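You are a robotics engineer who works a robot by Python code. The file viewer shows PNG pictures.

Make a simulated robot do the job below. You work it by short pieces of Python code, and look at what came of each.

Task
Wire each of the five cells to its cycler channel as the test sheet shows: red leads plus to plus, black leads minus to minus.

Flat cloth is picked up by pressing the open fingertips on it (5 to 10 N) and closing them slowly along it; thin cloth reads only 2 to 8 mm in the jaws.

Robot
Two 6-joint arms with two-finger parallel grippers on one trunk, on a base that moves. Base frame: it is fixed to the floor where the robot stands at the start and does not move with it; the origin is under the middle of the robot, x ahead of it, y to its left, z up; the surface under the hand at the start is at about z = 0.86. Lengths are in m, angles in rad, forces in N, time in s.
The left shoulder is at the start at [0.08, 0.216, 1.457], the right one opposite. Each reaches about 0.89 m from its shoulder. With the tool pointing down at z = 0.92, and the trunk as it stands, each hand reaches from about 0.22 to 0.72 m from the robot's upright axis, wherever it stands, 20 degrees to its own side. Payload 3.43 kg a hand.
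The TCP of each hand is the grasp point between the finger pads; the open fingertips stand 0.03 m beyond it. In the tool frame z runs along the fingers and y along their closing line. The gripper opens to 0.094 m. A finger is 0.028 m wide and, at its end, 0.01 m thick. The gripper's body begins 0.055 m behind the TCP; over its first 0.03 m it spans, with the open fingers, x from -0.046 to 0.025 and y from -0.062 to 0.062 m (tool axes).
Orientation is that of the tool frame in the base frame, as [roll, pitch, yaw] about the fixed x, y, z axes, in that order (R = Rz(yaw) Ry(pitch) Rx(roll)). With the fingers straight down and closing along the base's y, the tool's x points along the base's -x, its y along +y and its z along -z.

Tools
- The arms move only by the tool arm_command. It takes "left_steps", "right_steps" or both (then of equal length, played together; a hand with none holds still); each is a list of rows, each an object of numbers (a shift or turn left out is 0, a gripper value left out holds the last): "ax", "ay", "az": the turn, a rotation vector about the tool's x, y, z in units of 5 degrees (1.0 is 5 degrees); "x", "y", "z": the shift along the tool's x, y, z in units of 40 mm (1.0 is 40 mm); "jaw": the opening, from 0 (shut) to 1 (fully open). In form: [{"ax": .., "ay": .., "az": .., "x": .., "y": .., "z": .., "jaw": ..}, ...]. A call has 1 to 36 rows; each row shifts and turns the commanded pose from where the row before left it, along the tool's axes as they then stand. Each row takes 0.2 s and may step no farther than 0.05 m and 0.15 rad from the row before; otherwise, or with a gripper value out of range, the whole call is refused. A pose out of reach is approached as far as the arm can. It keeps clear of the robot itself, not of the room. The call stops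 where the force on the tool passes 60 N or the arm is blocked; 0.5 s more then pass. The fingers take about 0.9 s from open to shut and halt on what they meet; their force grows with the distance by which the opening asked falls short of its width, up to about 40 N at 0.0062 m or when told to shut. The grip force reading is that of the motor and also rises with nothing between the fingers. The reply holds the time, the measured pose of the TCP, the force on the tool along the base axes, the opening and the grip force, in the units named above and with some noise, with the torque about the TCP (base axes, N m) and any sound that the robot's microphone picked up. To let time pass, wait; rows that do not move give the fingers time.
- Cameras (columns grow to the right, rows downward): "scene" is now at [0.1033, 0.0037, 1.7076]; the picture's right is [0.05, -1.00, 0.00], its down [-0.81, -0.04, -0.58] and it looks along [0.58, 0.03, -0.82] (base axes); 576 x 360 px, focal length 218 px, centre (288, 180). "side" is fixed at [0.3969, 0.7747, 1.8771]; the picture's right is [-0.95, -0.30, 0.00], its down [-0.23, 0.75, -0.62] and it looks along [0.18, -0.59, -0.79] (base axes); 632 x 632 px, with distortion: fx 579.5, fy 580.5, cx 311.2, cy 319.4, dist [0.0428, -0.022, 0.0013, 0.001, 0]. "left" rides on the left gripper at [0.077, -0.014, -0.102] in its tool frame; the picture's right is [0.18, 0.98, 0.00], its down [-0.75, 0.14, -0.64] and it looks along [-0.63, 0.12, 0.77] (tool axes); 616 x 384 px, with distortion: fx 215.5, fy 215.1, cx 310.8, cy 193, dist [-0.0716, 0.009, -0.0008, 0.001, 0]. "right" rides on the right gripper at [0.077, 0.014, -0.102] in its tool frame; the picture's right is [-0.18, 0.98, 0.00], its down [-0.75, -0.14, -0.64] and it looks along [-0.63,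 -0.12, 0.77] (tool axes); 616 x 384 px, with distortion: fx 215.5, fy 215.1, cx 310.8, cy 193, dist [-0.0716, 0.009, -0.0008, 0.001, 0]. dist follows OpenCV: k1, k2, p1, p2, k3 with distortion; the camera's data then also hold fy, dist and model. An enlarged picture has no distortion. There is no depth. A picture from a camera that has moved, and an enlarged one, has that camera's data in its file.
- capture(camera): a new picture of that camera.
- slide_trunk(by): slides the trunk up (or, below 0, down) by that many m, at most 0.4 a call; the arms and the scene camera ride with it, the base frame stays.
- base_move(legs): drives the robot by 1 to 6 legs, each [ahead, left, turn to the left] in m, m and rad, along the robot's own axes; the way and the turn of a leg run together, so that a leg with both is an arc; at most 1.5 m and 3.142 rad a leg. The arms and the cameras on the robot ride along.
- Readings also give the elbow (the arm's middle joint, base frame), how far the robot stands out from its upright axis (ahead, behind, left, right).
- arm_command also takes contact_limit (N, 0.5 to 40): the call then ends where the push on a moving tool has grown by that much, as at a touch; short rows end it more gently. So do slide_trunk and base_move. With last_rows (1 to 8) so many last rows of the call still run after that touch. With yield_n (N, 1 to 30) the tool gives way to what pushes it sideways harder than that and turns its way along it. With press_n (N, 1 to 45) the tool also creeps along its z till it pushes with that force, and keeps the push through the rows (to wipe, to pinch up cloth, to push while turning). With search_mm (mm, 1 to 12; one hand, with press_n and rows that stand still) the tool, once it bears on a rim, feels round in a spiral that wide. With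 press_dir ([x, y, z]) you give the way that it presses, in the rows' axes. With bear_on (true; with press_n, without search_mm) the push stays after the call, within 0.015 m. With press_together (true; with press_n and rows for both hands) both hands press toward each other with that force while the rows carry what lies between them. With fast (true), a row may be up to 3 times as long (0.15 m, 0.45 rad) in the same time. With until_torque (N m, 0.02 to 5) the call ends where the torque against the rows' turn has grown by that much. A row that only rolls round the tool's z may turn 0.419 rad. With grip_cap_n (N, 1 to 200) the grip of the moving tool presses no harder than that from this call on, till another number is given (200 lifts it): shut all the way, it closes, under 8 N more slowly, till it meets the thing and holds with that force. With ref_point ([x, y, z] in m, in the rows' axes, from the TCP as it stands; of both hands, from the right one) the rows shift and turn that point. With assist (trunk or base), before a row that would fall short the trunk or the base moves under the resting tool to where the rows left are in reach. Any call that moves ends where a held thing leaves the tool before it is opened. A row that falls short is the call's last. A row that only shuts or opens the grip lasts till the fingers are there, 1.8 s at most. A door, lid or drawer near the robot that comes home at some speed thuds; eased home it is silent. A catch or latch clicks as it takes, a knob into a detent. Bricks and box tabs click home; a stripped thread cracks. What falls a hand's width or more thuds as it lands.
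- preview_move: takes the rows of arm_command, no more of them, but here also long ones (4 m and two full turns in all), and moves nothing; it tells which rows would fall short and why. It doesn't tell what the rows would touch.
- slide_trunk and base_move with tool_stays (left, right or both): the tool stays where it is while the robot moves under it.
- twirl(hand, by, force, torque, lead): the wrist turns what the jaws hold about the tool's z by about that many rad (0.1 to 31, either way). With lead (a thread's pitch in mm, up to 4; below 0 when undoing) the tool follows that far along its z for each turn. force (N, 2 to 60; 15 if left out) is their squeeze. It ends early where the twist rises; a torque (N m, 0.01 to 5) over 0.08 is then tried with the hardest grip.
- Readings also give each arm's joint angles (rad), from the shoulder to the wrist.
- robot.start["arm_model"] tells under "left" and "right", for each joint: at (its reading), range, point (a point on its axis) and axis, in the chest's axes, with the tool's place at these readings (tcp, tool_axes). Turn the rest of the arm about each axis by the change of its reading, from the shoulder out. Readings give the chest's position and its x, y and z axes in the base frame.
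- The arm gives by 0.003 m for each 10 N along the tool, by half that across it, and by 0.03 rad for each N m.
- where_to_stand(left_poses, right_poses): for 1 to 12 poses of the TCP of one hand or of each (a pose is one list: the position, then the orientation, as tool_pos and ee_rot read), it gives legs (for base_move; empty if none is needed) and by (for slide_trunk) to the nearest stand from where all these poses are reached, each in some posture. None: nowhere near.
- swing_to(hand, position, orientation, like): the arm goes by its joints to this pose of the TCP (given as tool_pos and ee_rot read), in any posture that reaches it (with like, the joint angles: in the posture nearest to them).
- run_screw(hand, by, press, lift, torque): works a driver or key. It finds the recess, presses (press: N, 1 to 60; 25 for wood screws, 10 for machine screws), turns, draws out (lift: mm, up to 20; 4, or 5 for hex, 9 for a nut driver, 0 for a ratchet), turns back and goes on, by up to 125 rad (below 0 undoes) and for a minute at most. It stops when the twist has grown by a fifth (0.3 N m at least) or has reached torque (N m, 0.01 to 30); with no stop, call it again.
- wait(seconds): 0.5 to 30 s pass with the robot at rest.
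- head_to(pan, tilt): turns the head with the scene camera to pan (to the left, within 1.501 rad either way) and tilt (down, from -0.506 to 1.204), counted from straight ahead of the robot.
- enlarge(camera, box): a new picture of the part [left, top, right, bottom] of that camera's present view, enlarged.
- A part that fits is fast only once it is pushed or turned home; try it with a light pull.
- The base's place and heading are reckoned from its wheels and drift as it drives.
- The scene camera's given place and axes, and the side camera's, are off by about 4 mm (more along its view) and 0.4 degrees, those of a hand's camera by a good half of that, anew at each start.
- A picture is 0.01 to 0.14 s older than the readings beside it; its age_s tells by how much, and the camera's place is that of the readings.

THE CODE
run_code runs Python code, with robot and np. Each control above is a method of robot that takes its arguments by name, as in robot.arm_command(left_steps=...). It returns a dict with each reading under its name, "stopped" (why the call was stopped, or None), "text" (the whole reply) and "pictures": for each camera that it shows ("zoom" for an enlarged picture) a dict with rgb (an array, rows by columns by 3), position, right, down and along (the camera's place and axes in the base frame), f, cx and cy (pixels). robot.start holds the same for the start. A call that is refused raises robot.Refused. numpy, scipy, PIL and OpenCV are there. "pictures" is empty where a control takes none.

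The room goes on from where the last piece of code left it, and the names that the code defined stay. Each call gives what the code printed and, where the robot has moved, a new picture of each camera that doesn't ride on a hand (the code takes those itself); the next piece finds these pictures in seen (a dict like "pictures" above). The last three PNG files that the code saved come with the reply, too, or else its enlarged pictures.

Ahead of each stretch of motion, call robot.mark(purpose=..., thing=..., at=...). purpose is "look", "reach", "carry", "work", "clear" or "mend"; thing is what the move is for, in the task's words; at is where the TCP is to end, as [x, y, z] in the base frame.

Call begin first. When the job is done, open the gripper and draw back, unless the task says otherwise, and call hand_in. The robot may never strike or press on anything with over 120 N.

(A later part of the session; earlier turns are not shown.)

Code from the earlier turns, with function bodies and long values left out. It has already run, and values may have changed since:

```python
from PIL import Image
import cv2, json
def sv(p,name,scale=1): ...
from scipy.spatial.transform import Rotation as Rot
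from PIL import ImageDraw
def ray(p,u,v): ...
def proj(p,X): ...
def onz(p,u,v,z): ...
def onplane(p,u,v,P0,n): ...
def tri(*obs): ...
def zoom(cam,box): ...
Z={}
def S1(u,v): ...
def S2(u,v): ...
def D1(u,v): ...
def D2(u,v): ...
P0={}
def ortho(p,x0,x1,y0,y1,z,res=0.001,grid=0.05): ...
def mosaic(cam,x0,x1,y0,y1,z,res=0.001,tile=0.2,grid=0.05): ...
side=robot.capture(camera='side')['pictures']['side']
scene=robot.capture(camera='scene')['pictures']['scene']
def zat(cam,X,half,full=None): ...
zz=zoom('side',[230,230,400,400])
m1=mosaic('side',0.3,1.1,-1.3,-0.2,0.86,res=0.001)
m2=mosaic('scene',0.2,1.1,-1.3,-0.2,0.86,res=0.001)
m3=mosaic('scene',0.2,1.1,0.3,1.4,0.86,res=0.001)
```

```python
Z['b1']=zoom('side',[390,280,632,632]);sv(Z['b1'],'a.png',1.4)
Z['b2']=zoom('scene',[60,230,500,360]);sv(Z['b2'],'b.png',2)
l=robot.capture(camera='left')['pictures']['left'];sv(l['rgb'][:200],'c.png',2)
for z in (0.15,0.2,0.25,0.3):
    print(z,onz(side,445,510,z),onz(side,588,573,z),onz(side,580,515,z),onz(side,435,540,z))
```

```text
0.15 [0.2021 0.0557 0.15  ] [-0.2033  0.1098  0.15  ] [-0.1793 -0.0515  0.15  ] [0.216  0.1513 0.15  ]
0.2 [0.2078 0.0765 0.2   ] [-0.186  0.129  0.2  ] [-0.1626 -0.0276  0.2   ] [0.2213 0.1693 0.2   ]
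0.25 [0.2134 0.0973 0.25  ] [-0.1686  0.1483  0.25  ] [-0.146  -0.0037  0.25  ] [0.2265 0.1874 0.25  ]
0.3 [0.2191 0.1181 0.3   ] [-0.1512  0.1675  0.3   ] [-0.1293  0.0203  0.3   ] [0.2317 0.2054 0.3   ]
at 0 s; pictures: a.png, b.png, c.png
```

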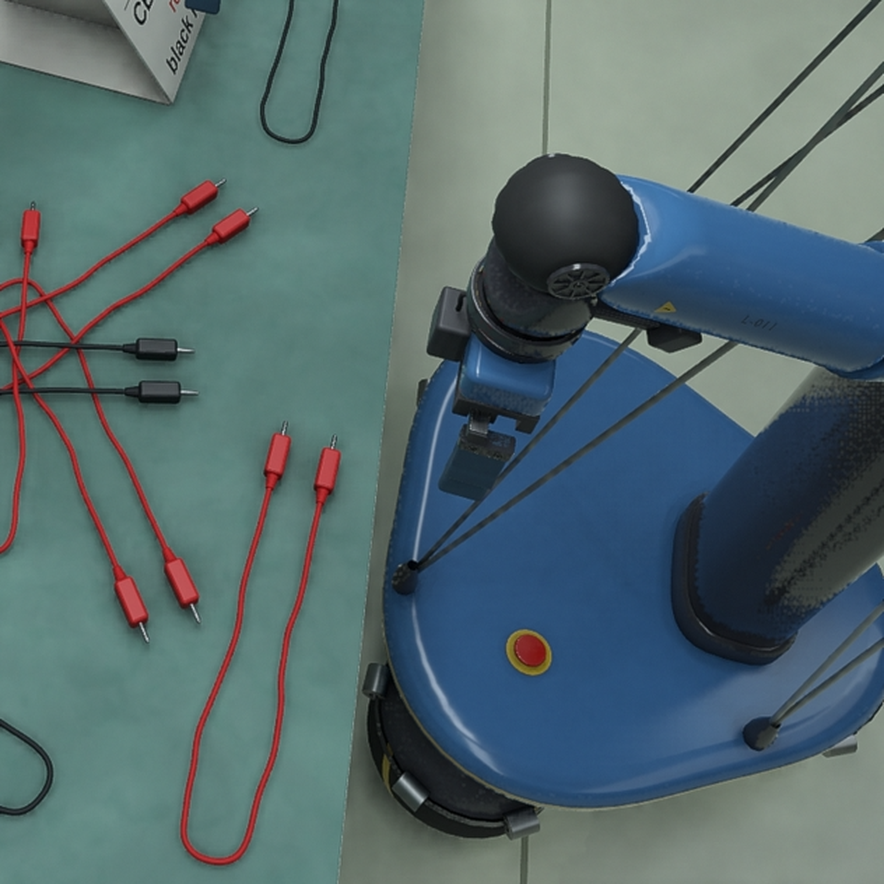

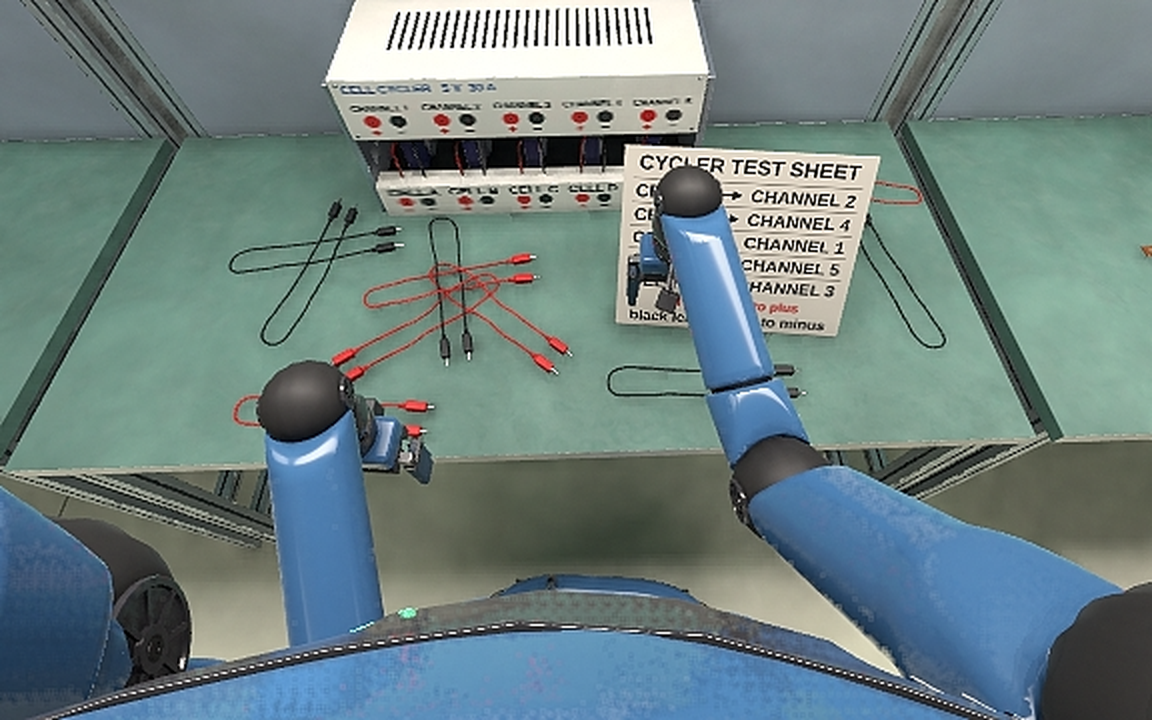

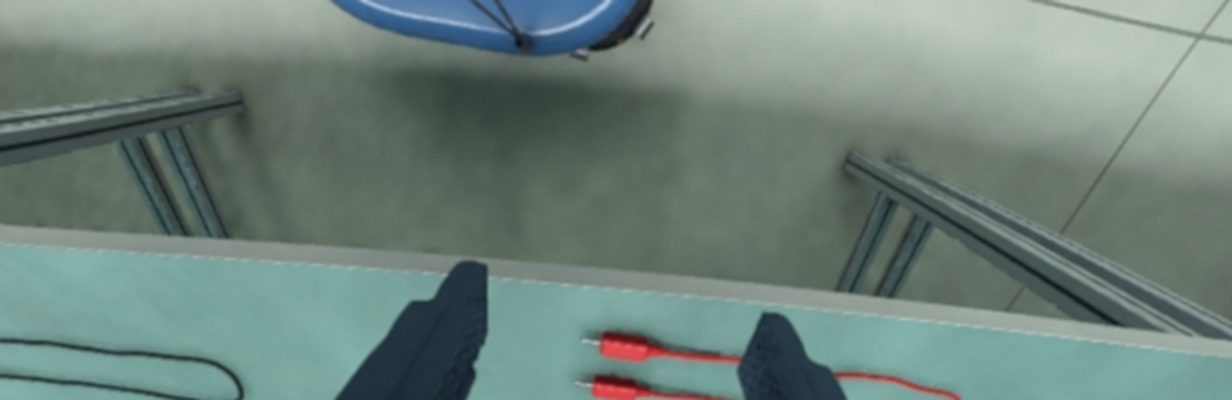

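```python
AM=robot.start['arm_model']
def fk(arm,q,full=False):
    m=AM[arm];R=np.eye(3);t=np.zeros(3);pts=[];axs=[]
    for i in range(7):
        a=np.array(m['axis'][i]);p=np.array(m['point'][i])
        pts.append(R@p+t);axs.append(R@a)
        if i==2: continue
        a=a/np.linalg.norm(a);Ri=Rot.from_rotvec(a*(q[i]-m['at'][i])).as_matrix()
        t=R@(p-Ri@p)+t;R=R@Ri
    P=R@np.array(m['tcp'])+t;Rt=R@np.array(m['tool_axes']).T
    return (P,Rt,np.array(pts),np.array(axs)) if full else (P,Rt)
LU=0.3641;LF=0.3196
def wrap(a): return (a+np.pi)%(2*np.pi)-np.pi
def ik(arm,P,R):
    """closed form, chest frame; returns list of (q,margin)"""
    sg=1 if arm=='left' else -1
    S=np.array([0.0798,0.2156*sg,0.0002]);W=P-0.205*R[:,2];d=W-S
    az=np.arctan2(d[1],d[0]);r=np.hypot(d[0],d[1]);D=np.linalg.norm(d)
    if D>LU+LF-1e-4 or D<0.05: return []
    el=np.arctan2(d[2],r)
    a1=np.arccos((LU**2+D*D-LF**2)/(2*LU*D));a2=np.arccos((LF**2+D*D-LU**2)/(2*LF*D))
    q2=(el-a1)+np.pi/2-0.1016; fe=el+a2+0.1162; q4=fe+np.pi/2-q2
    h=np.array([np.cos(az),np.sin(az),0]);up=np.array([0,0,1.]);f=h*np.cos(fe)+up*np.sin(fe);s=np.array([np.sin(az),-np.cos(az),0]);u=np.cross(s,f)
    z=R[:,2];out=[]
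    for br in (-1,1):
        q6=br*np.arccos(np.clip(z@f,-1,1));w=(z-f*(z@f))/np.sin(q6)
        s2=np.cross(f,w)
        roll=np.arctan2(np.cross(s,s2)@f,s@s2)
        q5=-roll if arm=='left' else roll
        y0=-s2;q7=np.arctan2(np.cross(y0,R[:,1])@z,y0@R[:,1]);q7=-q7 if arm=='left' else q7
        q=np.array([az*sg,q2,0,q4,q5,q6,q7]);rg=np.array(AM[arm]['range'])
        mg=np.minimum(q-rg[:,0],rg[:,1]-q);mg[2]=9
        out.append((q,mg.min(),LU+LF-D))
    return out
for arm in ('left','right'):
    for t in range(3):
        q=np.array(AM[arm]['at'])+np.random.uniform(-.4,.4,7)*(t>0);q[2]=0
        P,R=fk(arm,q);print(q,ik(arm,P,R)[0][0])
print('legs',onz(l,120,50,0),onz(l,425,80,0))
print('wheel',onz(l,322,15,0.1),onz(l,290,28,0.1),onz(l,262,20,0.25))
Z['s3']=zoom('scene',[280,125,440,225])
sv(Z['s3'],'a.png',2)
Z['d3']=zoom('side',[270,105,400,235]);sv(Z['d3'],'b.png',1.5)
```

```text
[ 0.2992 -0.3786  0.      2.3796  0.     -2.001  -0.299 ] [ 0.2991 -0.3783  0.      2.3791 -0.     -2.0006 -0.2991]
[ 0.6247 -0.3316  0.      1.9844 -0.3779 -2.3783 -0.27  ] [ 0.6248 -0.3312  0.      1.9837 -0.3777 -2.3778 -0.2699]
[ 0.1148 -0.109   0.      1.9903  0.0048 -1.6521 -0.4756] [ 0.1147 -0.1085  0.      1.9896  0.0047 -1.6517 -0.4757]
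[-0.2908  0.3719  0.      1.5439  0.     -1.9159  0.2908] [-0.2906  0.3724  0.      1.543  -0.     -1.9153  0.2906]
[-0.4153  0.3078  0.      1.8692  0.182  -1.6811  0.6317] [-0.4151  0.3081  0.      1.8685  0.1821 -1.6806  0.6315]
[ 0.0017  0.0704  0.      1.2538  0.1969 -2.0355  0.3474] [ 0.002   0.0712  0.      1.2523  0.1966 -2.0348  0.3469]
legs [ 0.4306 -0.5767  0.    ] [0.3146 0.8361 0.    ]
wheel [0.172  0.2984 0.1   ] [0.2337 0.1878 0.1   ] [0.2219 0.108  0.25  ]
at 0 s; pictures: a.png, b.png
```

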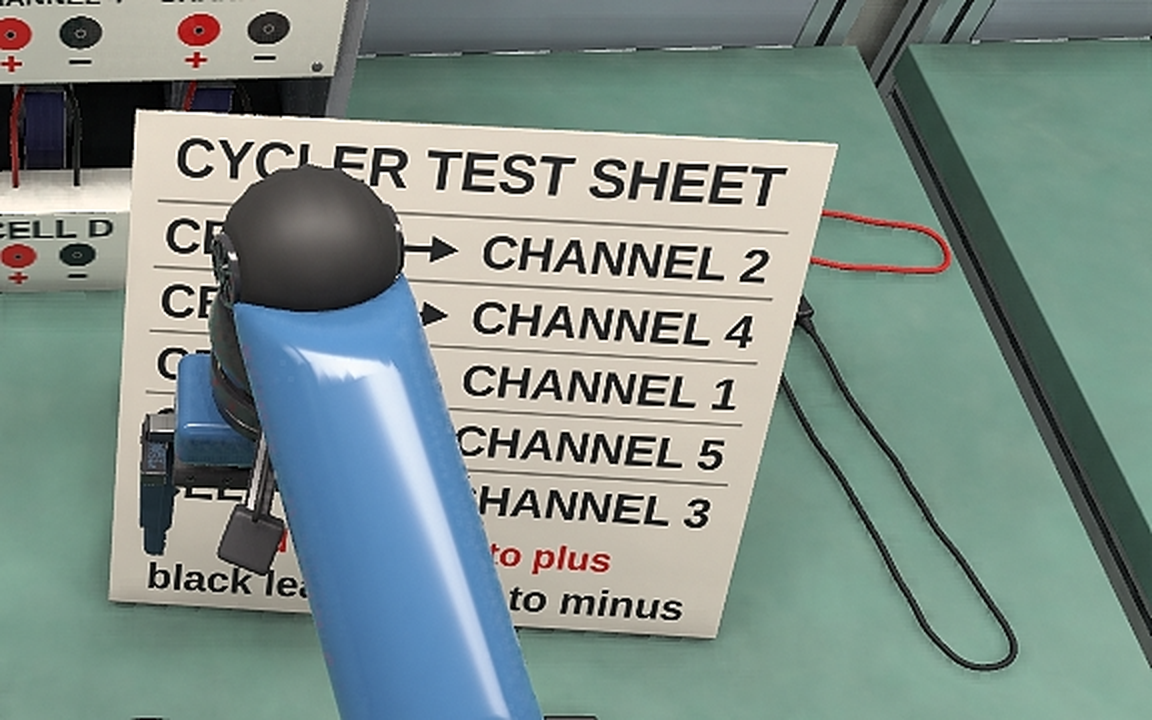

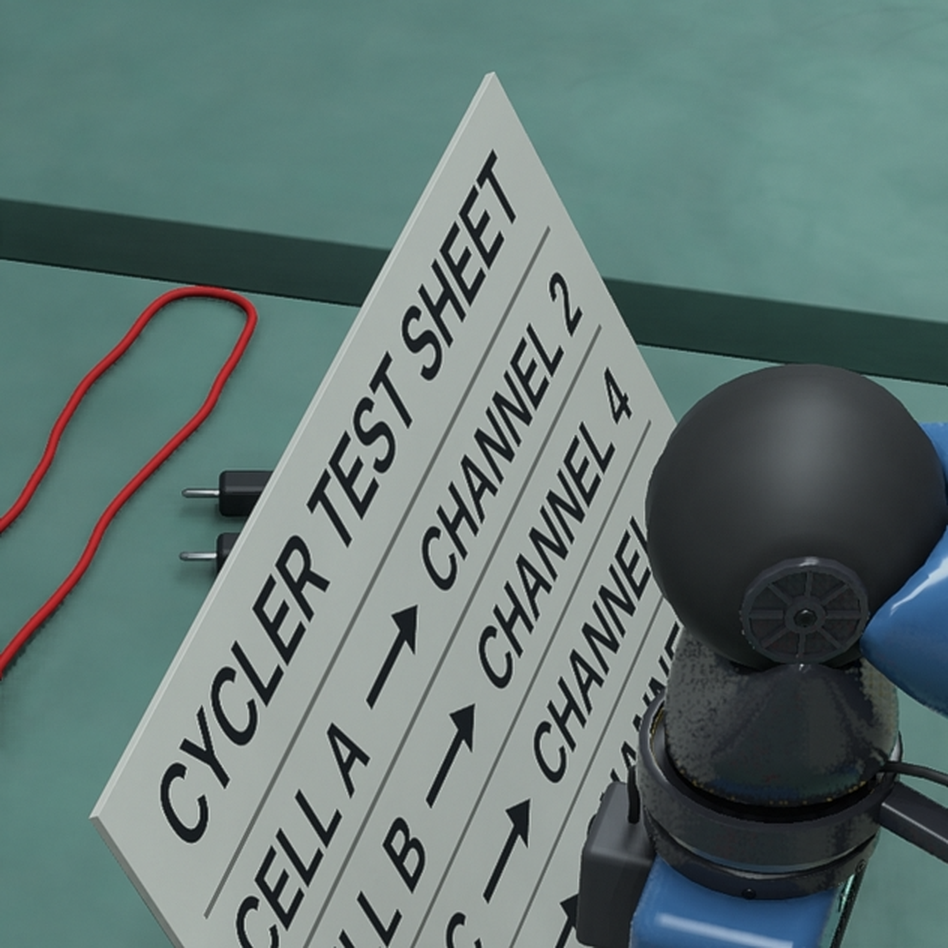

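```python
TL,e1=tri((Z['s3'],136/2,111/2),(Z['d3'],97/1.5,817/1.5));TR,e2=tri((Z['s3'],837/2,145/2),(Z['d3'],495/1.5,72/1.5))
BL,e3=tri((Z['s3'],109/2,599/2),(Z['st'],452,337));BR=onz(Z['s3'],717/2,638/2,BL[2])
print(TL,e1,TR,e2,BL,e3,BR)
TILT=np.radians(20);ZT=0.860
def Rplug(yaw,tilt=TILT,roll=0):
    # tool frame for a level plug whose pin points along yaw; camera behind the plug
    R0=np.array([[-1,0,0],[0,1,0],[0,0,-1.]])
    return Rot.from_euler('z',yaw).as_matrix()@Rot.from_euler('x',-roll).as_matrix()@Rot.from_euler('y',-tilt).as_matrix()@R0
print(Rplug(0))
PL={'K1a':(0.76,0.533,0),'K1b':(0.75,0.50,0),'K2a':(0.715,0.425,-78),'K2b':(0.68,0.415,-78),'K3a':(0.485,0.267,-167),'K3b':(0.497,0.232,-167),
'K4a':(0.478,-0.273,-88),'K4b':(0.44,-0.275,-88),'K5a':(0.785,-0.428,18),'K5b':(0.797,-0.464,18),'R1a':(0.668,0.165,-78),'R1b':(0.625,0.155,-78),
'R2a':(0.50,0.085,-125),'R2b':(0.468,0.105,-125),'R3a':(0.462,0.425,130),'R3b':(0.432,0.402,130),'R4a':(0.39,0.29,-90),'R4b':(0.352,0.29,-90),'R5a':(0.863,-0.31,88),'R5b':(0.90,-0.308,88)}
def chk(arm,P,R,st):
    bx,by,bh,cz=st;Rb=Rot.from_euler('z',bh).as_matrix()
    s=ik(arm,Rb.T@(np.array(P)-[bx,by,cz]),Rb.T@R)
    return s[0] if s else None
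P0['E+']=P0['5+']*[1,1,0]+[0,0,.9018];P0['E-']=P0['5-']*[1,1,0]+[0,0,.9018]
def table(st):
    for k,(x,y,a) in PL.items():
        R=Rplug(np.radians(a));P=np.array([x,y,ZT+.007])-0.03*R[:,2];o=k
        for arm in ('left','right'):
            s=chk(arm,P,R,st);o+='  | '+(np.array2string(s[0][[0,1,3,4,5,6]],precision=2)+' m%.2f r%.3f'%s[1:] if s else '--')
        print(o)
    for k in ('A+','B+','C+','D+','E-','1+','3+','5-'):
        R=Rplug(0.083);P=P0[k]-0.03*R[:,2]-[0.02,0,0];o=k
        for arm in ('left','right'):
            s=chk(arm,P,R,st);o+='  | '+(np.array2string(s[0][[0,1,3,4,5,6]],precision=2)+' m%.2f r%.3f'%s[1:] if s else '--')
        print(o)
table((0.2,0,0,1.42))
```

```text
[ 0.6972 -0.0065  1.1261] [0.0013 0.0013] [ 0.6896 -0.3639  1.1274] [0.0012 0.0012] [ 0.548  -0.0036  0.868 ] [0.0023 0.0023] [ 0.5427 -0.364   0.868 ]
[[-0.9397  0.      0.342 ]
 [ 0.      1.      0.    ]
 [-0.342   0.     -0.9397]]
K1a  | [ 0.67  0.45  1.16  0.22 -1.34 -0.69] m0.66 r0.075  | --
K1b  | [ 0.63  0.36  1.3   0.21 -1.38 -0.64] m0.62 r0.098  | --
K2a  | [ 0.6   0.44  1.18  0.33 -1.75 -1.93] m0.26 r0.077  | --
K2b  | [ 0.63  0.34  1.34  0.33 -1.81 -1.93] m0.19 r0.105  | --
K3a  | [ 0.24 -0.17  1.96 -0.01 -2.13  3.13] m-0.13 r0.241  | [-1.06  0.72  0.69  0.26 -1.66 -2.32] m0.35 r0.019
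K3b  | [ 0.12 -0.16  1.94  0.04 -2.13 -3.01] m-0.12 r0.238  | [-1.01  0.61  0.9   0.25 -1.76 -2.35] m0.25 r0.040
K4a  | [-1.12  0.27  1.43  0.14 -1.39 -0.41] m0.62 r0.122  | [-0.12 -0.45  2.16 -0.35 -1.74  1.6 ] m0.27 r0.297
K4b  | [-1.2   0.23  1.49  0.11 -1.39 -0.33] m0.61 r0.133  | [-0.13 -0.56  2.23 -0.35 -1.7   1.63] m0.31 r0.315
K5a  | --  | [ 0.51  0.39  1.27  0.26 -1.42 -0.83] m0.59 r0.092
K5b  | --  | [ 0.55  0.48  1.12  0.27 -1.37 -0.89] m0.63 r0.068
R1a  | [ 0.08  0.05  1.73  0.35 -1.72 -1.38] m0.29 r0.184  | [-0.89  0.83  0.48 -0.27 -1.54  2.29] m0.45 r0.006
R1b  | [ 0.05 -0.07  1.86  0.35 -1.72 -1.35] m0.29 r0.216  | [-0.94  0.63  0.87 -0.26 -1.73  2.29] m0.28 r0.035
R2a  | [-0.24 -0.22  2.    0.34 -1.89 -1.85] m0.12 r0.253  | [-0.94  0.27  1.43 -0.01 -2.06  3.12] m-0.12 r0.122
R2b  | [-0.19 -0.32  2.08  0.33 -1.89 -1.91] m0.12 r0.275  | [-1.03  0.27  1.44  0.03 -2.06 -3.07] m-0.07 r0.123
R3a  | [ 0.56 -0.22  1.99 -0.36 -1.81  1.62] m0.19 r0.251  | --
R3b  | [ 0.55 -0.32  2.08 -0.35 -1.8   1.65] m0.21 r0.274  | [-1.22  0.85  0.45  0.33 -1.14 -1.16] m0.42 r0.005
R4a  | [ 0.95 -0.47  2.18  0.22 -1.99 -2.46] m0.02 r0.301  | [-1.38  0.91  0.33 -0.06 -1.58  2.97] m0.04 r0.001
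R4b  | [ 1.13 -0.52  2.21  0.16 -2.   -2.66] m0.01 r0.310  | [-1.45  0.83  0.49 -0.04 -1.66  3.02] m-0.02 r0.006
R5a  | --  | --
R5b  | --  | --
A+  | [ 0.41  0.17  1.68  0.11 -1.52 -0.32] m0.49 r0.173  | --
B+  | [ 0.15  0.11  1.75  0.02 -1.52 -0.06] m0.49 r0.190  | --
C+  | [-0.12  0.13  1.73 -0.07 -1.52  0.2 ] m0.49 r0.185  | [-0.77  0.59  1.04 -0.22 -1.36  0.7 ] m0.64 r0.057
D+  | [-0.37  0.23  1.6  -0.15 -1.52  0.44] m0.49 r0.156  | [-0.59  0.39  1.37 -0.17 -1.45  0.51] m0.55 r0.110
E-  | [-0.63  0.47  1.24 -0.23 -1.45  0.71] m0.56 r0.088  | [-0.3   0.24  1.59 -0.07 -1.49  0.21] m0.52 r0.155
1+  | [ 0.41  0.41  2.02  0.13 -2.09 -0.25] m-0.08 r0.258  | --
3+  | [-0.12  0.38  2.07 -0.08 -2.1   0.15] m-0.09 r0.271  | [-0.77  0.72  1.44 -0.23 -1.88  0.58] m0.13 r0.123
5-  | [-0.63  0.63  1.6  -0.24 -1.96  0.59] m0.05 r0.157  | [-0.3   0.46  1.93 -0.08 -2.04  0.16] m-0.04 r0.235
at 0 s; pictures: none, as the robot has not moved
```

```python
ey=(TL-TR)/np.linalg.norm(TL-TR);ey[2]=0;ey/=np.linalg.norm(ey);ex=np.cross(ey,[0,0,1.])
es=-ex*0.5+np.array([0,0,-0.866]);en=np.cross(es,ey)*1.0
print(ex,ey,es,en)
TM=(TL+TR)/2
def Rsheet(alpha,flip):
    z=np.cos(alpha)*es+np.sin(alpha)*ey; y=en*flip; x=np.cross(y,z);return np.column_stack([x,y,z])
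def sc(s): return -9 if s is None else min(s[1],s[2]*8)
for arm,als in (('right',(0,15,30,45,60)),('left',(-15,-30,-45,-60))):
  for al in als:
    print(arm,al)
    for bx in (0.05,0.1,0.15,0.2,0.25):
        o='  bx%.2f'%bx
        for by in (0.1,0,-0.1,-0.15,-0.2,-0.25):
            b=max(((sc(chk(arm,TM+0.012*es,Rsheet(np.radians(al),f),(bx,by,0,cz))),f,cz) for f in (1,-1) for cz in (1.4,1.457,1.5)))
            o+='  %5.2f(%d,%.2f)'%b
        print(o)
```

```text
[ 0.9998 -0.0213  0.    ] [0.0213 0.9998 0.    ] [-0.4999  0.0106 -0.866 ] [ 0.8658 -0.0184 -0.5   ]
right 0
  bx0.05  -0.24(1,1.40)  -0.06(1,1.46)  -0.13(1,1.40)  -9.00(1,1.50)  -9.00(1,1.50)  -9.00(1,1.50)
  bx0.10  -0.22(1,1.50)  -0.24(1,1.50)  -0.17(1,1.50)  -0.09(1,1.50)   0.00(1,1.50)  -0.11(1,1.40)
  bx0.15  -0.38(1,1.50)  -0.39(1,1.50)  -0.34(1,1.50)  -0.29(1,1.50)  -0.21(1,1.50)  -0.11(1,1.50)
  bx0.20  -0.49(1,1.50)  -0.50(1,1.50)  -0.45(1,1.50)  -0.40(1,1.50)  -0.33(1,1.50)  -0.25(1,1.50)
  bx0.25  -0.57(1,1.50)  -0.58(1,1.50)  -0.53(1,1.50)  -0.48(1,1.50)  -0.41(1,1.50)  -0.34(1,1.50)
right 15
  bx0.05  -0.21(1,1.40)  -0.08(1,1.46)   0.02(1,1.46)  -0.09(1,1.40)  -9.00(1,1.50)  -9.00(1,1.50)
  bx0.10  -0.21(1,1.50)  -0.22(1,1.50)  -0.15(1,1.50)  -0.08(1,1.50)   0.01(1,1.50)   0.03(1,1.50)
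  bx0.15  -0.38(1,1.50)  -0.36(1,1.50)  -0.28(1,1.50)  -0.23(1,1.50)  -0.15(1,1.50)  -0.07(1,1.50)
  bx0.20  -0.49(1,1.50)  -0.46(1,1.50)  -0.37(1,1.50)  -0.31(1,1.50)  -0.24(1,1.50)  -0.17(1,1.50)
  bx0.25  -0.58(1,1.50)  -0.53(1,1.50)  -0.43(1,1.50)  -0.37(1,1.50)  -0.30(1,1.50)  -0.22(1,1.50)
right 30
  bx0.05  -0.17(1,1.40)  -0.07(1,1.46)  -0.01(1,1.46)   0.06(1,1.46)   0.01(1,1.46)   0.03(1,1.40)
  bx0.10  -0.18(1,1.50)  -0.17(1,1.50)  -0.09(1,1.50)  -0.03(1,1.50)   0.05(1,1.50)   0.14(1,1.50)
  bx0.15  -0.35(1,1.50)  -0.30(1,1.50)  -0.19(1,1.50)  -0.13(1,1.50)  -0.05(1,1.50)   0.03(1,1.50)
  bx0.20  -0.45(1,1.50)  -0.38(1,1.50)  -0.26(1,1.50)  -0.19(1,1.50)  -0.12(1,1.50)  -0.03(1,1.50)
  bx0.25  -0.54(1,1.50)  -0.45(1,1.50)  -0.31(1,1.50)  -0.23(1,1.50)  -0.15(1,1.50)  -0.07(1,1.50)
right 45
  bx0.05  -0.12(1,1.40)  -0.03(1,1.46)   0.04(1,1.50)   0.10(1,1.46)   0.12(1,1.46)   0.16(1,1.40)
  bx0.10  -0.13(1,1.50)  -0.11(1,1.50)  -0.00(1,1.50)   0.07(1,1.50)   0.14(1,1.50)   0.23(1,1.50)
  bx0.15  -0.29(1,1.50)  -0.21(1,1.50)  -0.08(1,1.50)  -0.01(1,1.50)   0.08(1,1.50)   0.16(1,1.50)
  bx0.20  -0.39(1,1.50)  -0.28(1,1.50)  -0.13(1,1.50)  -0.05(1,1.50)   0.04(1,1.50)   0.13(1,1.50)
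  bx0.25  -0.47(1,1.50)  -0.34(1,1.50)  -0.17(1,1.50)  -0.08(1,1.50)   0.02(1,1.50)   0.11(1,1.50)
right 60
  bx0.05  -0.08(1,1.40)   0.02(1,1.46)   0.12(1,1.46)   0.19(1,1.46)   0.21(1,1.46)   0.28(1,1.40)
  bx0.10  -0.07(1,1.50)  -0.03(1,1.50)   0.10(1,1.50)   0.18(1,1.50)   0.26(1,1.50)   0.35(1,1.50)
  bx0.15  -0.22(1,1.50)  -0.11(1,1.50)   0.05(1,1.50)   0.13(1,1.50)   0.22(1,1.50)   0.32(1,1.50)
  bx0.20  -0.31(1,1.50)  -0.17(1,1.50)   0.01(1,1.50)   0.10(1,1.50)   0.20(1,1.50)   0.30(1,1.50)
  bx0.25  -0.38(1,1.50)  -0.23(1,1.50)  -0.02(1,1.50)   0.08(1,1.50)   0.19(1,1.50)   0.30(1,1.50)
left -15
  bx0.05  -9.00(1,1.50)  -9.00(1,1.50)  -9.00(1,1.50)  -9.00(1,1.50)  -9.00(1,1.50)  -0.14(1,1.40)
  bx0.10  -9.00(1,1.50)  -9.00(1,1.50)   0.04(1,1.46)   0.06(1,1.50)  -0.05(1,1.50)  -0.13(1,1.50)
  bx0.15  -9.00(1,1.50)   0.03(1,1.46)  -0.03(1,1.50)  -0.13(1,1.50)  -0.21(1,1.50)  -0.27(1,1.50)
  bx0.20  -9.00(1,1.50)   0.08(1,1.50)  -0.14(1,1.50)  -0.22(1,1.50)  -0.30(1,1.50)  -0.36(1,1.50)
  bx0.25   0.16(1,1.46)  -0.02(1,1.50)  -0.20(1,1.50)  -0.28(1,1.50)  -0.36(1,1.50)  -0.42(1,1.50)
left -30
  bx0.05  -9.00(1,1.50)  -9.00(1,1.50)  -9.00(1,1.50)   0.04(1,1.40)   0.01(1,1.46)   0.03(1,1.46)
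  bx0.10  -9.00(1,1.50)   0.01(1,1.40)   0.10(1,1.50)   0.08(1,1.50)  -0.00(1,1.50)  -0.07(1,1.50)
  bx0.15  -9.00(1,1.50)   0.17(1,1.46)   0.05(1,1.50)  -0.04(1,1.50)  -0.11(1,1.50)  -0.18(1,1.50)
  bx0.20   0.22(1,1.40)   0.17(1,1.50)  -0.02(1,1.50)  -0.10(1,1.50)  -0.18(1,1.50)  -0.25(1,1.50)
  bx0.25   0.32(1,1.50)   0.12(1,1.50)  -0.05(1,1.50)  -0.14(1,1.50)  -0.22(1,1.50)  -0.30(1,1.50)
left -45
  bx0.05  -9.00(1,1.50)  -9.00(1,1.50)   0.10(1,1.40)   0.10(1,1.40)   0.10(1,1.46)   0.06(1,1.46)
  bx0.10  -9.00(1,1.50)   0.22(1,1.40)   0.21(1,1.50)   0.16(1,1.50)   0.08(1,1.50)   0.01(1,1.50)
  bx0.15   0.18(1,1.40)   0.30(1,1.50)   0.17(1,1.50)   0.09(1,1.50)   0.00(1,1.50)  -0.07(1,1.50)
  bx0.20   0.36(1,1.46)   0.32(1,1.50)   0.14(1,1.50)   0.05(1,1.50)  -0.04(1,1.50)  -0.12(1,1.50)
  bx0.25   0.50(1,1.50)   0.30(1,1.50)   0.12(1,1.50)   0.03(1,1.50)  -0.06(1,1.50)  -0.16(1,1.50)
left -60
  bx0.05  -9.00(1,1.50)   0.02(1,1.40)   0.23(1,1.40)   0.20(1,1.40)   0.17(1,1.46)   0.13(1,1.46)
  bx0.10   0.05(1,1.40)   0.38(1,1.40)   0.30(1,1.46)   0.27(1,1.50)   0.19(1,1.50)   0.11(1,1.50)
  bx0.15   0.37(1,1.40)   0.46(1,1.46)   0.32(1,1.50)   0.23(1,1.50)   0.14(1,1.50)   0.05(1,1.50)
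  bx0.20   0.56(1,1.40)   0.50(1,1.50)   0.31(1,1.50)   0.21(1,1.50)   0.11(1,1.50)   0.02(1,1.50)
  bx0.25   0.65(1,1.50)   0.51(1,1.50)   0.31(1,1.50)   0.21(1,1.50)   0.10(1,1.50)  -0.01(1,1.50)
at 0 s; pictures: none, as the robot has not moved
```

```python
import itertools,time
YAWC=0.083;NRM=np.array([np.cos(YAWC),np.sin(YAWC),0]);LAT=np.array([-np.sin(YAWC),np.cos(YAWC),0]);UP=np.array([0,0,1.])
CH={'A':'2','B':'4','C':'1','D':'5','E':'3'}
def mpick(arm,k,t,st):
    x,y,a=PL[k];R=Rplug(np.radians(a),np.radians(t));P=np.array([x,y,ZT+.007])-0.03*R[:,2]
    return min(sc(chk(arm,P,R,st)),sc(chk(arm,P+[0,0,.04],R,st)))
def mins(arm,k,t,st):
    R=Rplug(YAWC,np.radians(t));P=P0[k]-0.03*R[:,2]-0.018*NRM
    return min(sc(chk(arm,P,R,st)),sc(chk(arm,P-0.03*NRM,R,st)))
ASG={'K1':'A-','R4':'A+','K2':'B-','R3':'B+','K3':'C-','R1':'C+','K4':'D-','R2':'D+','K5':'E-','R5':'E+'}
def leadscore(L,so,b,czs):
    out=[]
    for pk,sk in ((L+'b',so),(L+'a',CH[so[0]]+so[1])):
        best=(-9,)
        for arm in ('left','right'):
            for t in (18,25,32):
                for cz in czs:
                    m=mpick(arm,pk,t,(*b,cz))
                    if m<best[0]: continue
                    m=min(m,mins(arm,sk,t,(*b,cz)))
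                    if m>best[0]: best=(round(m,2),arm[0],t,cz)
        out.append(best)
    return out
t0=time.time()
for b in [(0.12,-0.05,0.35),(0.14,-0.08,0.35),(0.16,-0.05,0.25),(0.18,-0.05,0.1),(0.2,-0.1,0.1),(0.12,-0.1,0.45)]:
    print(b)
    for L,so in ASG.items(): print('   ',L,so,leadscore(L,so,b,(1.35,1.42,1.5)))
print(time.time()-t0)
```

```text
(0.12, -0.05, 0.35)
    K1 A- [(np.float64(0.18), 'l', 32, 1.35), (-9,)]
    R4 A+ [(np.float64(0.04), 'l', 25, 1.5), (np.float64(0.17), 'l', 18, 1.5)]
    K2 B- [(np.float64(0.06), 'l', 18, 1.35), (-9,)]
    R3 B+ [(np.float64(0.25), 'l', 32, 1.5), (np.float64(0.32), 'l', 18, 1.5)]
    K3 C- [(np.float64(0.15), 'r', 18, 1.42), (np.float64(0.03), 'r', 25, 1.35)]
    R1 C+ [(np.float64(0.32), 'l', 32, 1.42), (np.float64(0.34), 'l', 32, 1.42)]
    K4 D- [(np.float64(0.47), 'l', 32, 1.35), (np.float64(0.44), 'l', 32, 1.42)]
    R2 D+ [(np.float64(0.11), 'l', 32, 1.5), (np.float64(0.23), 'l', 18, 1.5)]
    K5 E- [(np.float64(0.6), 'r', 32, 1.42), (np.float64(0.38), 'r', 32, 1.5)]
    R5 E+ [(-9,), (np.float64(0.01), 'r', 25, 1.35)]
(0.14, -0.08, 0.35)
    K1 A- [(np.float64(0.18), 'l', 32, 1.35), (-9,)]
    R4 A+ [(np.float64(0.05), 'l', 25, 1.5), (np.float64(0.14), 'l', 18, 1.5)]
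    K2 B- [(np.float64(0.07), 'l', 18, 1.35), (-9,)]
    R3 B+ [(np.float64(0.29), 'l', 32, 1.5), (np.float64(0.34), 'l', 25, 1.5)]
    K3 C- [(np.float64(0.16), 'r', 18, 1.42), (np.float64(-0.05), 'l', 18, 1.5)]
    R1 C+ [(np.float64(0.32), 'l', 32, 1.5), (np.float64(0.31), 'l', 32, 1.42)]
    K4 D- [(np.float64(0.56), 'l', 32, 1.42), (np.float64(0.49), 'l', 32, 1.5)]
    R2 D+ [(np.float64(0.12), 'l', 25, 1.5), (np.float64(0.19), 'l', 18, 1.5)]
    K5 E- [(np.float64(0.62), 'r', 32, 1.42), (np.float64(0.4), 'r', 32, 1.5)]
    R5 E+ [(np.float64(0.08), 'r', 18, 1.35), (np.float64(0.1), 'r', 32, 1.35)]
(0.16, -0.05, 0.25)
    K1 A- [(np.float64(0.55), 'l', 32, 1.35), (np.float64(0.08), 'l', 32, 1.42)]
    R4 A+ [(np.float64(0.13), 'l', 18, 1.5), (np.float64(0.14), 'l', 18, 1.5)]
    K2 B- [(np.float64(0.2), 'l', 18, 1.42), (np.float64(-0.03), 'l', 25, 1.35)]
    R3 B+ [(np.float64(0.29), 'l', 18, 1.5), (np.float64(0.29), 'l', 25, 1.5)]
    K3 C- [(np.float64(0.17), 'r', 18, 1.42), (np.float64(0.04), 'r', 25, 1.35)]
    R1 C+ [(np.float64(0.45), 'l', 32, 1.5), (np.float64(0.35), 'l', 32, 1.5)]
    K4 D- [(np.float64(0.66), 'l', 32, 1.42), (np.float64(0.5), 'l', 32, 1.5)]
    R2 D+ [(np.float64(0.17), 'l', 18, 1.5), (np.float64(0.2), 'l', 18, 1.5)]
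    K5 E- [(np.float64(0.61), 'r', 32, 1.42), (np.float64(0.39), 'r', 32, 1.5)]
    R5 E+ [(np.float64(0.07), 'r', 18, 1.35), (np.float64(0.07), 'r', 32, 1.35)]
(0.18, -0.05, 0.1)
    K1 A- [(np.float64(0.52), 'l', 32, 1.42), (np.float64(0.14), 'l', 32, 1.42)]
    R4 A+ [(np.float64(0.11), 'l', 18, 1.5), (np.float64(0.12), 'l', 18, 1.5)]
    K2 B- [(np.float64(0.17), 'l', 32, 1.42), (np.float64(0.04), 'l', 25, 1.42)]
    R3 B+ [(np.float64(0.32), 'l', 18, 1.5), (np.float64(0.3), 'l', 32, 1.5)]
    K3 C- [(np.float64(0.13), 'r', 18, 1.42), (np.float64(-0.03), 'l', 18, 1.5)]
    R1 C+ [(np.float64(0.39), 'l', 32, 1.5), (np.float64(0.38), 'l', 32, 1.5)]
    K4 D- [(np.float64(0.72), 'l', 32, 1.5), (np.float64(0.4), 'l', 32, 1.5)]
    R2 D+ [(np.float64(0.18), 'l', 18, 1.5), (np.float64(0.19), 'l', 18, 1.5)]
    K5 E- [(np.float64(0.63), 'r', 32, 1.42), (np.float64(0.42), 'r', 32, 1.5)]
    R5 E+ [(np.float64(0.03), 'r', 18, 1.35), (np.float64(0.11), 'r', 32, 1.35)]
(0.2, -0.1, 0.1)
    K1 A- [(np.float64(0.5), 'l', 32, 1.35), (np.float64(0.12), 'l', 32, 1.42)]
    R4 A+ [(np.float64(0.06), 'l', 18, 1.5), (np.float64(0.07), 'l', 18, 1.5)]
    K2 B- [(np.float64(0.18), 'l', 25, 1.42), (np.float64(-0.0), 'l', 25, 1.42)]
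    R3 B+ [(np.float64(0.38), 'l', 25, 1.5), (np.float64(0.37), 'l', 32, 1.5)]
    K3 C- [(np.float64(0.12), 'r', 18, 1.35), (np.float64(0.04), 'l', 18, 1.5)]
    R1 C+ [(np.float64(0.33), 'l', 18, 1.5), (np.float64(0.35), 'l', 32, 1.5)]
    K4 D- [(np.float64(0.77), 'l', 32, 1.5), (np.float64(0.37), 'l', 32, 1.5)]
    R2 D+ [(np.float64(0.14), 'l', 18, 1.5), (np.float64(0.14), 'l', 18, 1.5)]
    K5 E- [(np.float64(0.61), 'r', 32, 1.42), (np.float64(0.43), 'r', 32, 1.5)]
    R5 E+ [(np.float64(0.23), 'r', 18, 1.35), (np.float64(0.17), 'r', 25, 1.42)]
(0.12, -0.1, 0.45)
    K1 A- [(-9,), (-9,)]
    R4 A+ [(np.float64(-0.16), 'l', 25, 1.42), (np.float64(0.16), 'l', 18, 1.5)]
    K2 B- [(-9,), (-9,)]
    R3 B+ [(np.float64(0.12), 'l', 32, 1.42), (np.float64(0.39), 'l', 18, 1.5)]
    K3 C- [(np.float64(0.13), 'r', 18, 1.42), (np.float64(-0.04), 'l', 18, 1.5)]
    R1 C+ [(np.float64(0.33), 'l', 32, 1.42), (np.float64(0.24), 'l', 18, 1.42)]
    K4 D- [(np.float64(0.41), 'l', 32, 1.35), (np.float64(0.46), 'l', 32, 1.42)]
    R2 D+ [(np.float64(0.02), 'l', 32, 1.5), (np.float64(0.22), 'l', 18, 1.5)]
    K5 E- [(np.float64(0.62), 'r', 32, 1.42), (np.float64(0.41), 'r', 32, 1.5)]
    R5 E+ [(np.float64(0.06), 'r', 18, 1.35), (np.float64(0.11), 'r', 32, 1.35)]
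2.969968318939209
at 0 s; pictures: none, as the robot has not moved
```

```python
from scipy.spatial.transform import Slerp
print('top corner',onplane(*D1(148,358),P0['1+'],NRM),'panel bottom',onplane(*D1(245,572),P0['1+'],NRM))
ST={'r':robot.start}
def upd(r):
    for k,v in r.items():
        if k not in('pictures','text'): ST['r'][k]=v
    return r
ST['r']={k:v for k,v in robot.start.items() if k not in('pictures','arm_model')}
def pose(arm):
    r=ST['r'];return np.array(r[arm+'_tool_pos'],float),Rot.from_euler('xyz',r[arm+'_ee_rot']).as_matrix()
def stand():
    r=ST['r'];c=r['chest position'];a=np.array(r['chest axes'])
    return (c[0],c[1],np.arctan2(a[0][1],a[0][0]),c[2])
def show(r,arm=None):
    print('t',r.get('time_s'),'stopped:',r['stopped'])
    for a in ([arm] if arm else ['left','right']):
        print(' ',a,np.array(r[a+'_tool_pos']),np.array(r[a+'_ee_rot']),'F',r[a+'_force'],'T',r[a+'_wrist_torque'],'gap',r[a+'_finger_gap'],r[a+'_gripper_force'],'q',np.round(r[a+'_joint angles'],2))
    extra=[ln for ln in r['text'].split('\n') if not any(ln.startswith(s) for s in('left_','right_','time_s','trunk','robot x','stands','chest','head'))]
    print('  stand',np.array(stand()),extra)
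# hand model (tool frame points, radius)
def handpts(gap):
    pts=[]
    for sy in(1,-1):
        for x in(-.014,.014):
            for z,th in((.03,.010),(.01,.012),(-.02,.018),(-.055,.02)):
                pts+= [(x,sy*gap/2,z,0,0),(x,sy*(gap/2+th),z,0,0)]
    for x in(-.046,-.01,.025):
        for y in(-.062,-.03,0,.03,.062):
            for z in(-.055,-.085,-.115): pts.append((x,y,z,0,1))
    pts+=[(.082,.014,-.108,.022,2),(.082,-.014,-.108,.022,2),(.055,0,-.13,.012,2),(0,0,-.14,.045,1),(0,0,-.205,.046,3)]
    return np.array(pts)
def sdbox(X,c,Rb,h):
    q=np.abs((X-c)@Rb)-h;return np.linalg.norm(np.maximum(q,0),axis=1)+np.minimum(q.max(1),0)
Rc=np.column_stack([NRM,LAT,UP]);CC=(P0['3+']+P0['3-'])/2
SHEET={'c':(TL+TR)/2*[1,1,0],'yaw':np.arctan2(ex[1],ex[0])}   # c: under the middle of the top edge
def obstacles(sheet=True):
    ob={'cycler':(np.array([CC[0],CC[1],1.017])+0.11*NRM,Rc,np.array([.11,.29,.157]))}
    if sheet:
        Rs=Rot.from_euler('z',SHEET['yaw']).as_matrix();c=SHEET['c']
        ob['sheet']=(c+Rs@[-.0755,0,0]+[0,0,.996],Rs@Rot.from_euler('y',np.radians(30)).as_matrix(),np.array([.002,.18,.151]))
        ob['foot']=(c+Rs@[-.053,0,0]+[0,0,.862],Rs,np.array([.097,.18,.003]))
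    return ob
def clear(arm,P,R,q,st,gap,sheet=True):
    H=handpts(gap);X=H[:,:3]@R.T+P;rad=H[:,3];kind=H[:,4]
    _,_,pts,_=fk(arm,q,True);Rb=Rot.from_euler('z',st[2]).as_matrix();pts=pts@Rb.T+[st[0],st[1],st[3]]
    fa=[pts[3]+(pts[5]-pts[3])*t for t in np.linspace(0,1,9)]
    X=np.vstack([X,fa]);rad=np.r_[rad,np.linspace(.06,.04,9)];kind=np.r_[kind,np.full(9,4)]
    out={}
    for n,(c,Rb,h) in obstacles(sheet).items():
        d=sdbox(X,c,Rb,h)-rad
        out[n+'/fing']=d[kind==0].min();out[n+'/body']=d[kind>0].min()
    out['table']=(X[:,2]-rad-ZT).min()
    return out
def smooth_path(wps,blend=0.05,vmax=0.042,wmax=0.135,ramp=2.5):
    """wps: list of (P,R[,jaw]); rounded corners, eased ends -> list of (P,R,jaw)"""
    Ps=np.array([w[0] for w in wps],float);Rs=Rot.from_matrix([w[1] for w in wps]);n=len(wps)
    J=[w[2] if len(w)>2 else None for w in wps]
    u=np.linspace(0,n-1,200*(n-1)+1);Pd=np.stack([np.interp(u,np.arange(n),Ps[:,i]) for i in range(3)],1)
    L=np.linalg.norm(np.diff(Ps,axis=0),axis=1)+1e-9
    for i in range(1,n-1):
        a=min(.5,blend/L[i-1]);b=min(.5,blend/L[i]);A=Ps[i]+(Ps[i-1]-Ps[i])*a;B=Ps[i]+(Ps[i+1]-Ps[i])*b
        m=(u>=i-a)&(u<=i+b);t=np.where(u[m]<i,(u[m]-(i-a))/a/2,.5+(u[m]-i)/b/2)[:,None]
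        Pd[m]=(1-t)**2*A+2*t*(1-t)*Ps[i]+t*t*B
    sl=Slerp(np.arange(n),Rs);Rd=sl(u)
    ds=np.maximum(np.linalg.norm(np.diff(Pd,axis=0),axis=1)/vmax,(Rd[:-1].inv()*Rd[1:]).magnitude()/wmax)+1e-9
    s=np.r_[0,np.cumsum(ds)];S=s[-1]
    N=1
    while True:
        k=np.arange(N)+.5;v=np.minimum(1,np.minimum(k,N-k)/ramp)
        if v.sum()>=S: break
        N+=1
    ss=np.cumsum(v)/v.sum()*S;uu=np.clip(np.interp(ss,s,u),0,n-1)
    ji=[i for i in range(n) if J[i] is not None]
    return [(np.array([np.interp(x,u,Pd[:,i]) for i in range(3)]),sl(x).as_matrix(),float(np.interp(x,ji,[J[i] for i in ji])) if ji else None) for x in uu]
def torows(P,R,path):
    rows=[]
    for Q,Rq,j in path:
        t=R.T@(Q-P)/0.04;w=Rot.from_matrix(R.T@Rq).as_rotvec()/np.radians(5)
        d=dict(x=t[0],y=t[1],z=t[2],ax=w[0],ay=w[1],az=w[2])
        if j is not None: d['jaw']=min(1,max(0,j))
        rows.append({k:round(float(v),5) for k,v in d.items()});P,R=Q,Rq
    return rows
def audit(arm,path,st=None,gap=0.03,sheet=True,verbose=False,q0=None):
    st=st or stand();worst={};mm=9;rr=9;qp=q0;jump=0
    for i,(P,R,j) in enumerate(path):
        s=chk(arm,P,R,st)
        if s is None: print('  row',i,'out of reach',P);mm=-9;continue
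        q,m,r=s
        if m<mm: mm=m;im=i;qm=q
        rr=min(rr,r)
        if qp is not None: jump=max(jump,np.abs(q-qp).max())
        qp=q
        c=clear(arm,P,R,q,st,gap if j is None else j*0.094,sheet)
        for k,v in c.items():
            if v<worst.get(k,(9,))[0]: worst[k]=(round(float(v),3),i)
        if verbose: print(i,P,np.round(q,2),round(m,2))
    print('  rows',len(path),'joint margin %.2f'%mm,(im,np.round(qm,2)) if mm>-9 else '','reach %.3f'%rr,'jump %.2f'%jump,{k:v for k,v in worst.items() if v[0]<0.08})
    return mm,jump
AL=np.radians(42);RS=Rsheet(AL,1);GS=TM+0.002*es+0.002*en
for st in [(0.1,-0.2,0,1.5),(0.12,-0.2,0.05,1.5),(0.12,-0.22,0.0,1.5),(0.1,-0.22,0.083,1.5)]:
    print(st)
    pth=smooth_path([(GS-0.11*RS[:,2],RS,.4),(GS,RS,.4)]);audit('right',pth,st)
    pth=smooth_path([(GS,RS,.04),(GS+[0,0,.04],RS,.04)]);audit('right',pth,st,sheet=False)
```

```text
top corner [0.7552 0.4313 1.1735] panel bottom [0.7554 0.4299 1.0573]
(0.1, -0.2, 0, 1.5)
  rows 6 joint margin -0.02 (0, array([-0.03,  0.9 ,  0.  ,  0.85,  0.88, -2.03,  2.13])) reach 0.034 jump 0.05 {'cycler/body': (0.069, 5), 'sheet/fing': (0.015, 5), 'sheet/body': (0.008, 5)}
  rows 3 joint margin 0.04 (2, array([-0.15,  0.76,  0.  ,  1.03,  0.9 , -1.96,  2.24])) reach 0.044 jump 0.07 {'cycler/body': (0.074, 0)}
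(0.12, -0.2, 0.05, 1.5)
  rows 6 joint margin -0.10 (0, array([ 0.02,  0.77,  0.  ,  1.09,  0.92, -2.1 ,  2.22])) reach 0.064 jump 0.05 {'cycler/body': (0.069, 5), 'sheet/fing': (0.015, 5), 'sheet/body': (0.008, 5)}
  rows 3 joint margin -0.01 (2, array([-0.11,  0.65,  0.  ,  1.22,  0.93, -2.02,  2.32])) reach 0.072 jump 0.06 {'cycler/body': (0.074, 0)}
(0.12, -0.22, 0.0, 1.5)
  rows 6 joint margin -0.04 (0, array([-0.07,  0.82,  0.  ,  1.01,  0.91, -2.05,  2.21])) reach 0.052 jump 0.05 {'cycler/body': (0.069, 5), 'sheet/fing': (0.015, 5), 'sheet/body': (0.008, 5)}
  rows 3 joint margin 0.04 (2, array([-0.19,  0.7 ,  0.  ,  1.13,  0.92, -1.96,  2.31])) reach 0.059 jump 0.06 {'cycler/body': (0.074, 0)}
(0.1, -0.22, 0.083, 1.5)
  rows 6 joint margin -0.05 (0, array([ 0.03,  0.82,  0.  ,  0.99,  0.9 , -2.06,  2.2 ])) reach 0.050 jump 0.05 {'cycler/body': (0.069, 5), 'sheet/fing': (0.015, 5), 'sheet/body': (0.008, 5)}
  rows 3 joint margin 0.04 (2, array([-0.1 ,  0.71,  0.  ,  1.13,  0.92, -1.97,  2.3 ])) reach 0.058 jump 0.06 {'cycler/body': (0.074, 0)}
at 0 s; pictures: none, as the robot has not moved
```

```python
AL=np.radians(44);RS=Rsheet(AL,1);GS=TM+0.001*es+0.002*en
S1ST=(0.09,-0.25,0,1.503)
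Rpre=Rsheet(np.radians(52),1);Ppre=GS-0.07*es-0.04*ey
P,R=pose('right');sh=np.array([0.09,-0.25,0])
P=P+[0,0,0.045]
p1=smooth_path([(P,R,1),(Ppre-sh,Rpre,.4)]);audit('right',p1,(0,0,0,1.503),verbose=True)
for t in np.linspace(0,1,6): audit('right',[(Ppre-sh*(1-t),Rpre,.4)],(0.09*t,-0.25*t,0,1.503))
audit('right',smooth_path([(Ppre,Rpre,.4),(GS,RS,.4)]),S1ST)
def Rz(a): return Rot.from_euler('z',np.radians(a)).as_matrix()
GD=np.array([0.65,-0.84,GS[2]]);YD=-78
pc=smooth_path([(GS,RS,0),(GS+[-0.005,-0.01,.04],RS,0),(GS+[-0.02,-0.2,.04],Rz(-15)@RS,0),(GD+[0,0,.04],Rz(YD)@RS,0),(GD+[0,0,.01],Rz(YD)@RS,0)],vmax=0.03,wmax=0.08)
audit('right',pc,S1ST,sheet=False)
cor=np.array([TL,TR,BL,BR,[0.738,-0.0076,.862],[0.731,-0.366,.862]]);corT=(cor-GS)@RS
ob=obstacles(False)['cycler']
print(min(sdbox(corT@R_.T+P_,*ob).min() for P_,R_,_ in pc));print(corT@pc[-1][1].T+pc[-1][0])
print(robot.preview_move(right_steps=torows(P,R,p1))['text'])
```

```text
0 [ 0.5379 -0.0789  1.0463] [-0.29  0.38  0.    1.53  0.01 -1.92  0.31] 0.08
1 [ 0.5418 -0.0749  1.0517] [-0.28  0.42  0.    1.49  0.04 -1.95  0.38] 0.05
2 [ 0.5484 -0.0682  1.0608] [-0.27  0.48  0.    1.41  0.09 -2.    0.5 ] 0.01
3 [ 0.5549 -0.0615  1.0698] [-0.26  0.54  0.    1.34  0.15 -2.03  0.62] -0.02
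4 [ 0.5615 -0.0548  1.0789] [-0.25  0.59  0.    1.26  0.21 -2.05  0.74] -0.04
5 [ 0.568  -0.0481  1.0879] [-0.23  0.64  0.    1.18  0.28 -2.06  0.86] -0.06
6 [ 0.5746 -0.0415  1.0969] [-0.22  0.69  0.    1.1   0.35 -2.07  0.98] -0.06
7 [ 0.5811 -0.0348  1.106 ] [-0.21  0.74  0.    1.03  0.42 -2.06  1.1 ] -0.05
8 [ 0.5877 -0.0281  1.115 ] [-0.19  0.78  0.    0.96  0.49 -2.05  1.22] -0.04
9 [ 0.5942 -0.0214  1.1241] [-0.18  0.82  0.    0.89  0.57 -2.03  1.33] -0.02
10 [ 0.6008 -0.0147  1.1331] [-0.17  0.85  0.    0.83  0.64 -2.01  1.45] 0.0
11 [ 0.6073 -0.008   1.1421] [-0.16  0.88  0.    0.78  0.71 -1.98  1.56] 0.03
12 [ 0.6139 -0.0014  1.1512] [-0.15  0.9   0.    0.75  0.78 -1.95  1.68] 0.06
13 [0.6205 0.0053 1.1602] [-0.14  0.91  0.    0.73  0.84 -1.92  1.8 ] 0.09
14 [0.627  0.012  1.1693] [-0.13  0.91  0.    0.73  0.91 -1.88  1.92] 0.12
15 [0.6336 0.0187 1.1783] [-0.13  0.9   0.    0.75  0.97 -1.85  2.05] 0.16
16 [0.6375 0.0227 1.1837] [-0.12  0.89  0.    0.77  1.   -1.82  2.13] 0.19
17 [0.6388 0.024  1.1855] [-0.12  0.89  0.    0.78  1.01 -1.81  2.16] 0.2
  rows 18 joint margin -0.06 (6, array([-0.22,  0.69,  0.  ,  1.1 ,  0.35, -2.07,  0.98])) reach 0.022 jump 0.13 {'cycler/body': (0.078, 17), 'sheet/fing': (0.036, 12), 'sheet/body': (0.01, 10)}
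  rows 1 joint margin 0.20 (0, array([-0.12,  0.89,  0.  ,  0.78,  1.01, -1.81,  2.16])) reach 0.026 jump 0.00 {'cycler/body': (0.078, 0), 'sheet/fing': (0.048, 0), 'sheet/body': (0.025, 0)}
  rows 1 joint margin 0.20 (0, array([-0.12,  0.89,  0.  ,  0.78,  1.01, -1.81,  2.16])) reach 0.026 jump 0.00 {'cycler/body': (0.065, 0), 'sheet/fing': (0.033, 0), 'sheet/body': (0.028, 0)}
  rows 1 joint margin 0.20 (0, array([-0.12,  0.89,  0.  ,  0.78,  1.01, -1.81,  2.16])) reach 0.026 jump 0.00 {'cycler/fing': (0.077, 0), 'cycler/body': (0.053, 0), 'sheet/fing': (0.02, 0), 'sheet/body': (0.04, 0)}
  rows 1 joint margin 0.20 (0, array([-0.12,  0.89,  0.  ,  0.78,  1.01, -1.81,  2.16])) reach 0.026 jump 0.00 {'cycler/fing': (0.067, 0), 'cycler/body': (0.045, 0), 'sheet/fing': (0.02, 0), 'sheet/body': (0.048, 0)}
  rows 1 joint margin 0.20 (0, array([-0.12,  0.89,  0.  ,  0.78,  1.01, -1.81,  2.16])) reach 0.026 jump 0.00 {'cycler/fing': (0.067, 0), 'cycler/body': (0.076, 0), 'sheet/fing': (0.03, 0), 'sheet/body': (0.058, 0)}
  rows 1 joint margin 0.20 (0, array([-0.12,  0.89,  0.  ,  0.78,  1.01, -1.81,  2.16])) reach 0.026 jump 0.00 {'cycler/fing': (0.078, 0), 'sheet/fing': (0.042, 0), 'sheet/body': (0.067, 0)}
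  rows 5 joint margin 0.20 (0, array([-0.13,  0.88,  0.  ,  0.78,  1.  , -1.81,  2.16])) reach 0.023 jump 0.05 {'cycler/fing': (0.078, 0), 'cycler/body': (0.073, 4), 'sheet/fing': (0.015, 4), 'sheet/body': (0.007, 4)}
  rows 27 joint margin -0.03 (9, array([ 0.2 ,  0.56,  0.  ,  1.37,  0.98, -2.04,  2.36])) reach 0.026 jump 0.13 {'cycler/body': (0.078, 0)}
0.05204899447476634
[[ 0.8253 -0.8054  1.1361]
 [ 0.4742 -0.8722  1.1374]
 [ 0.7972 -0.6588  0.878 ]
 [ 0.4435 -0.7285  0.878 ]
 [ 0.8328 -0.8455  0.872 ]
 [ 0.4808 -0.9131  0.872 ]]
right hand would fall short: row 4, 5, 6, 7, 8, 9, 10, 11, 12, 13, 14, 15, 16, 17 (row 4: joint 5 at its end (1 is at the shoulder); short by 0.007 m and 0.07 rad; another posture of the arm reaches the last pose; with assist the robot looks for a place from which the rows are in reach)
at 0 s; pictures: scene, side
```

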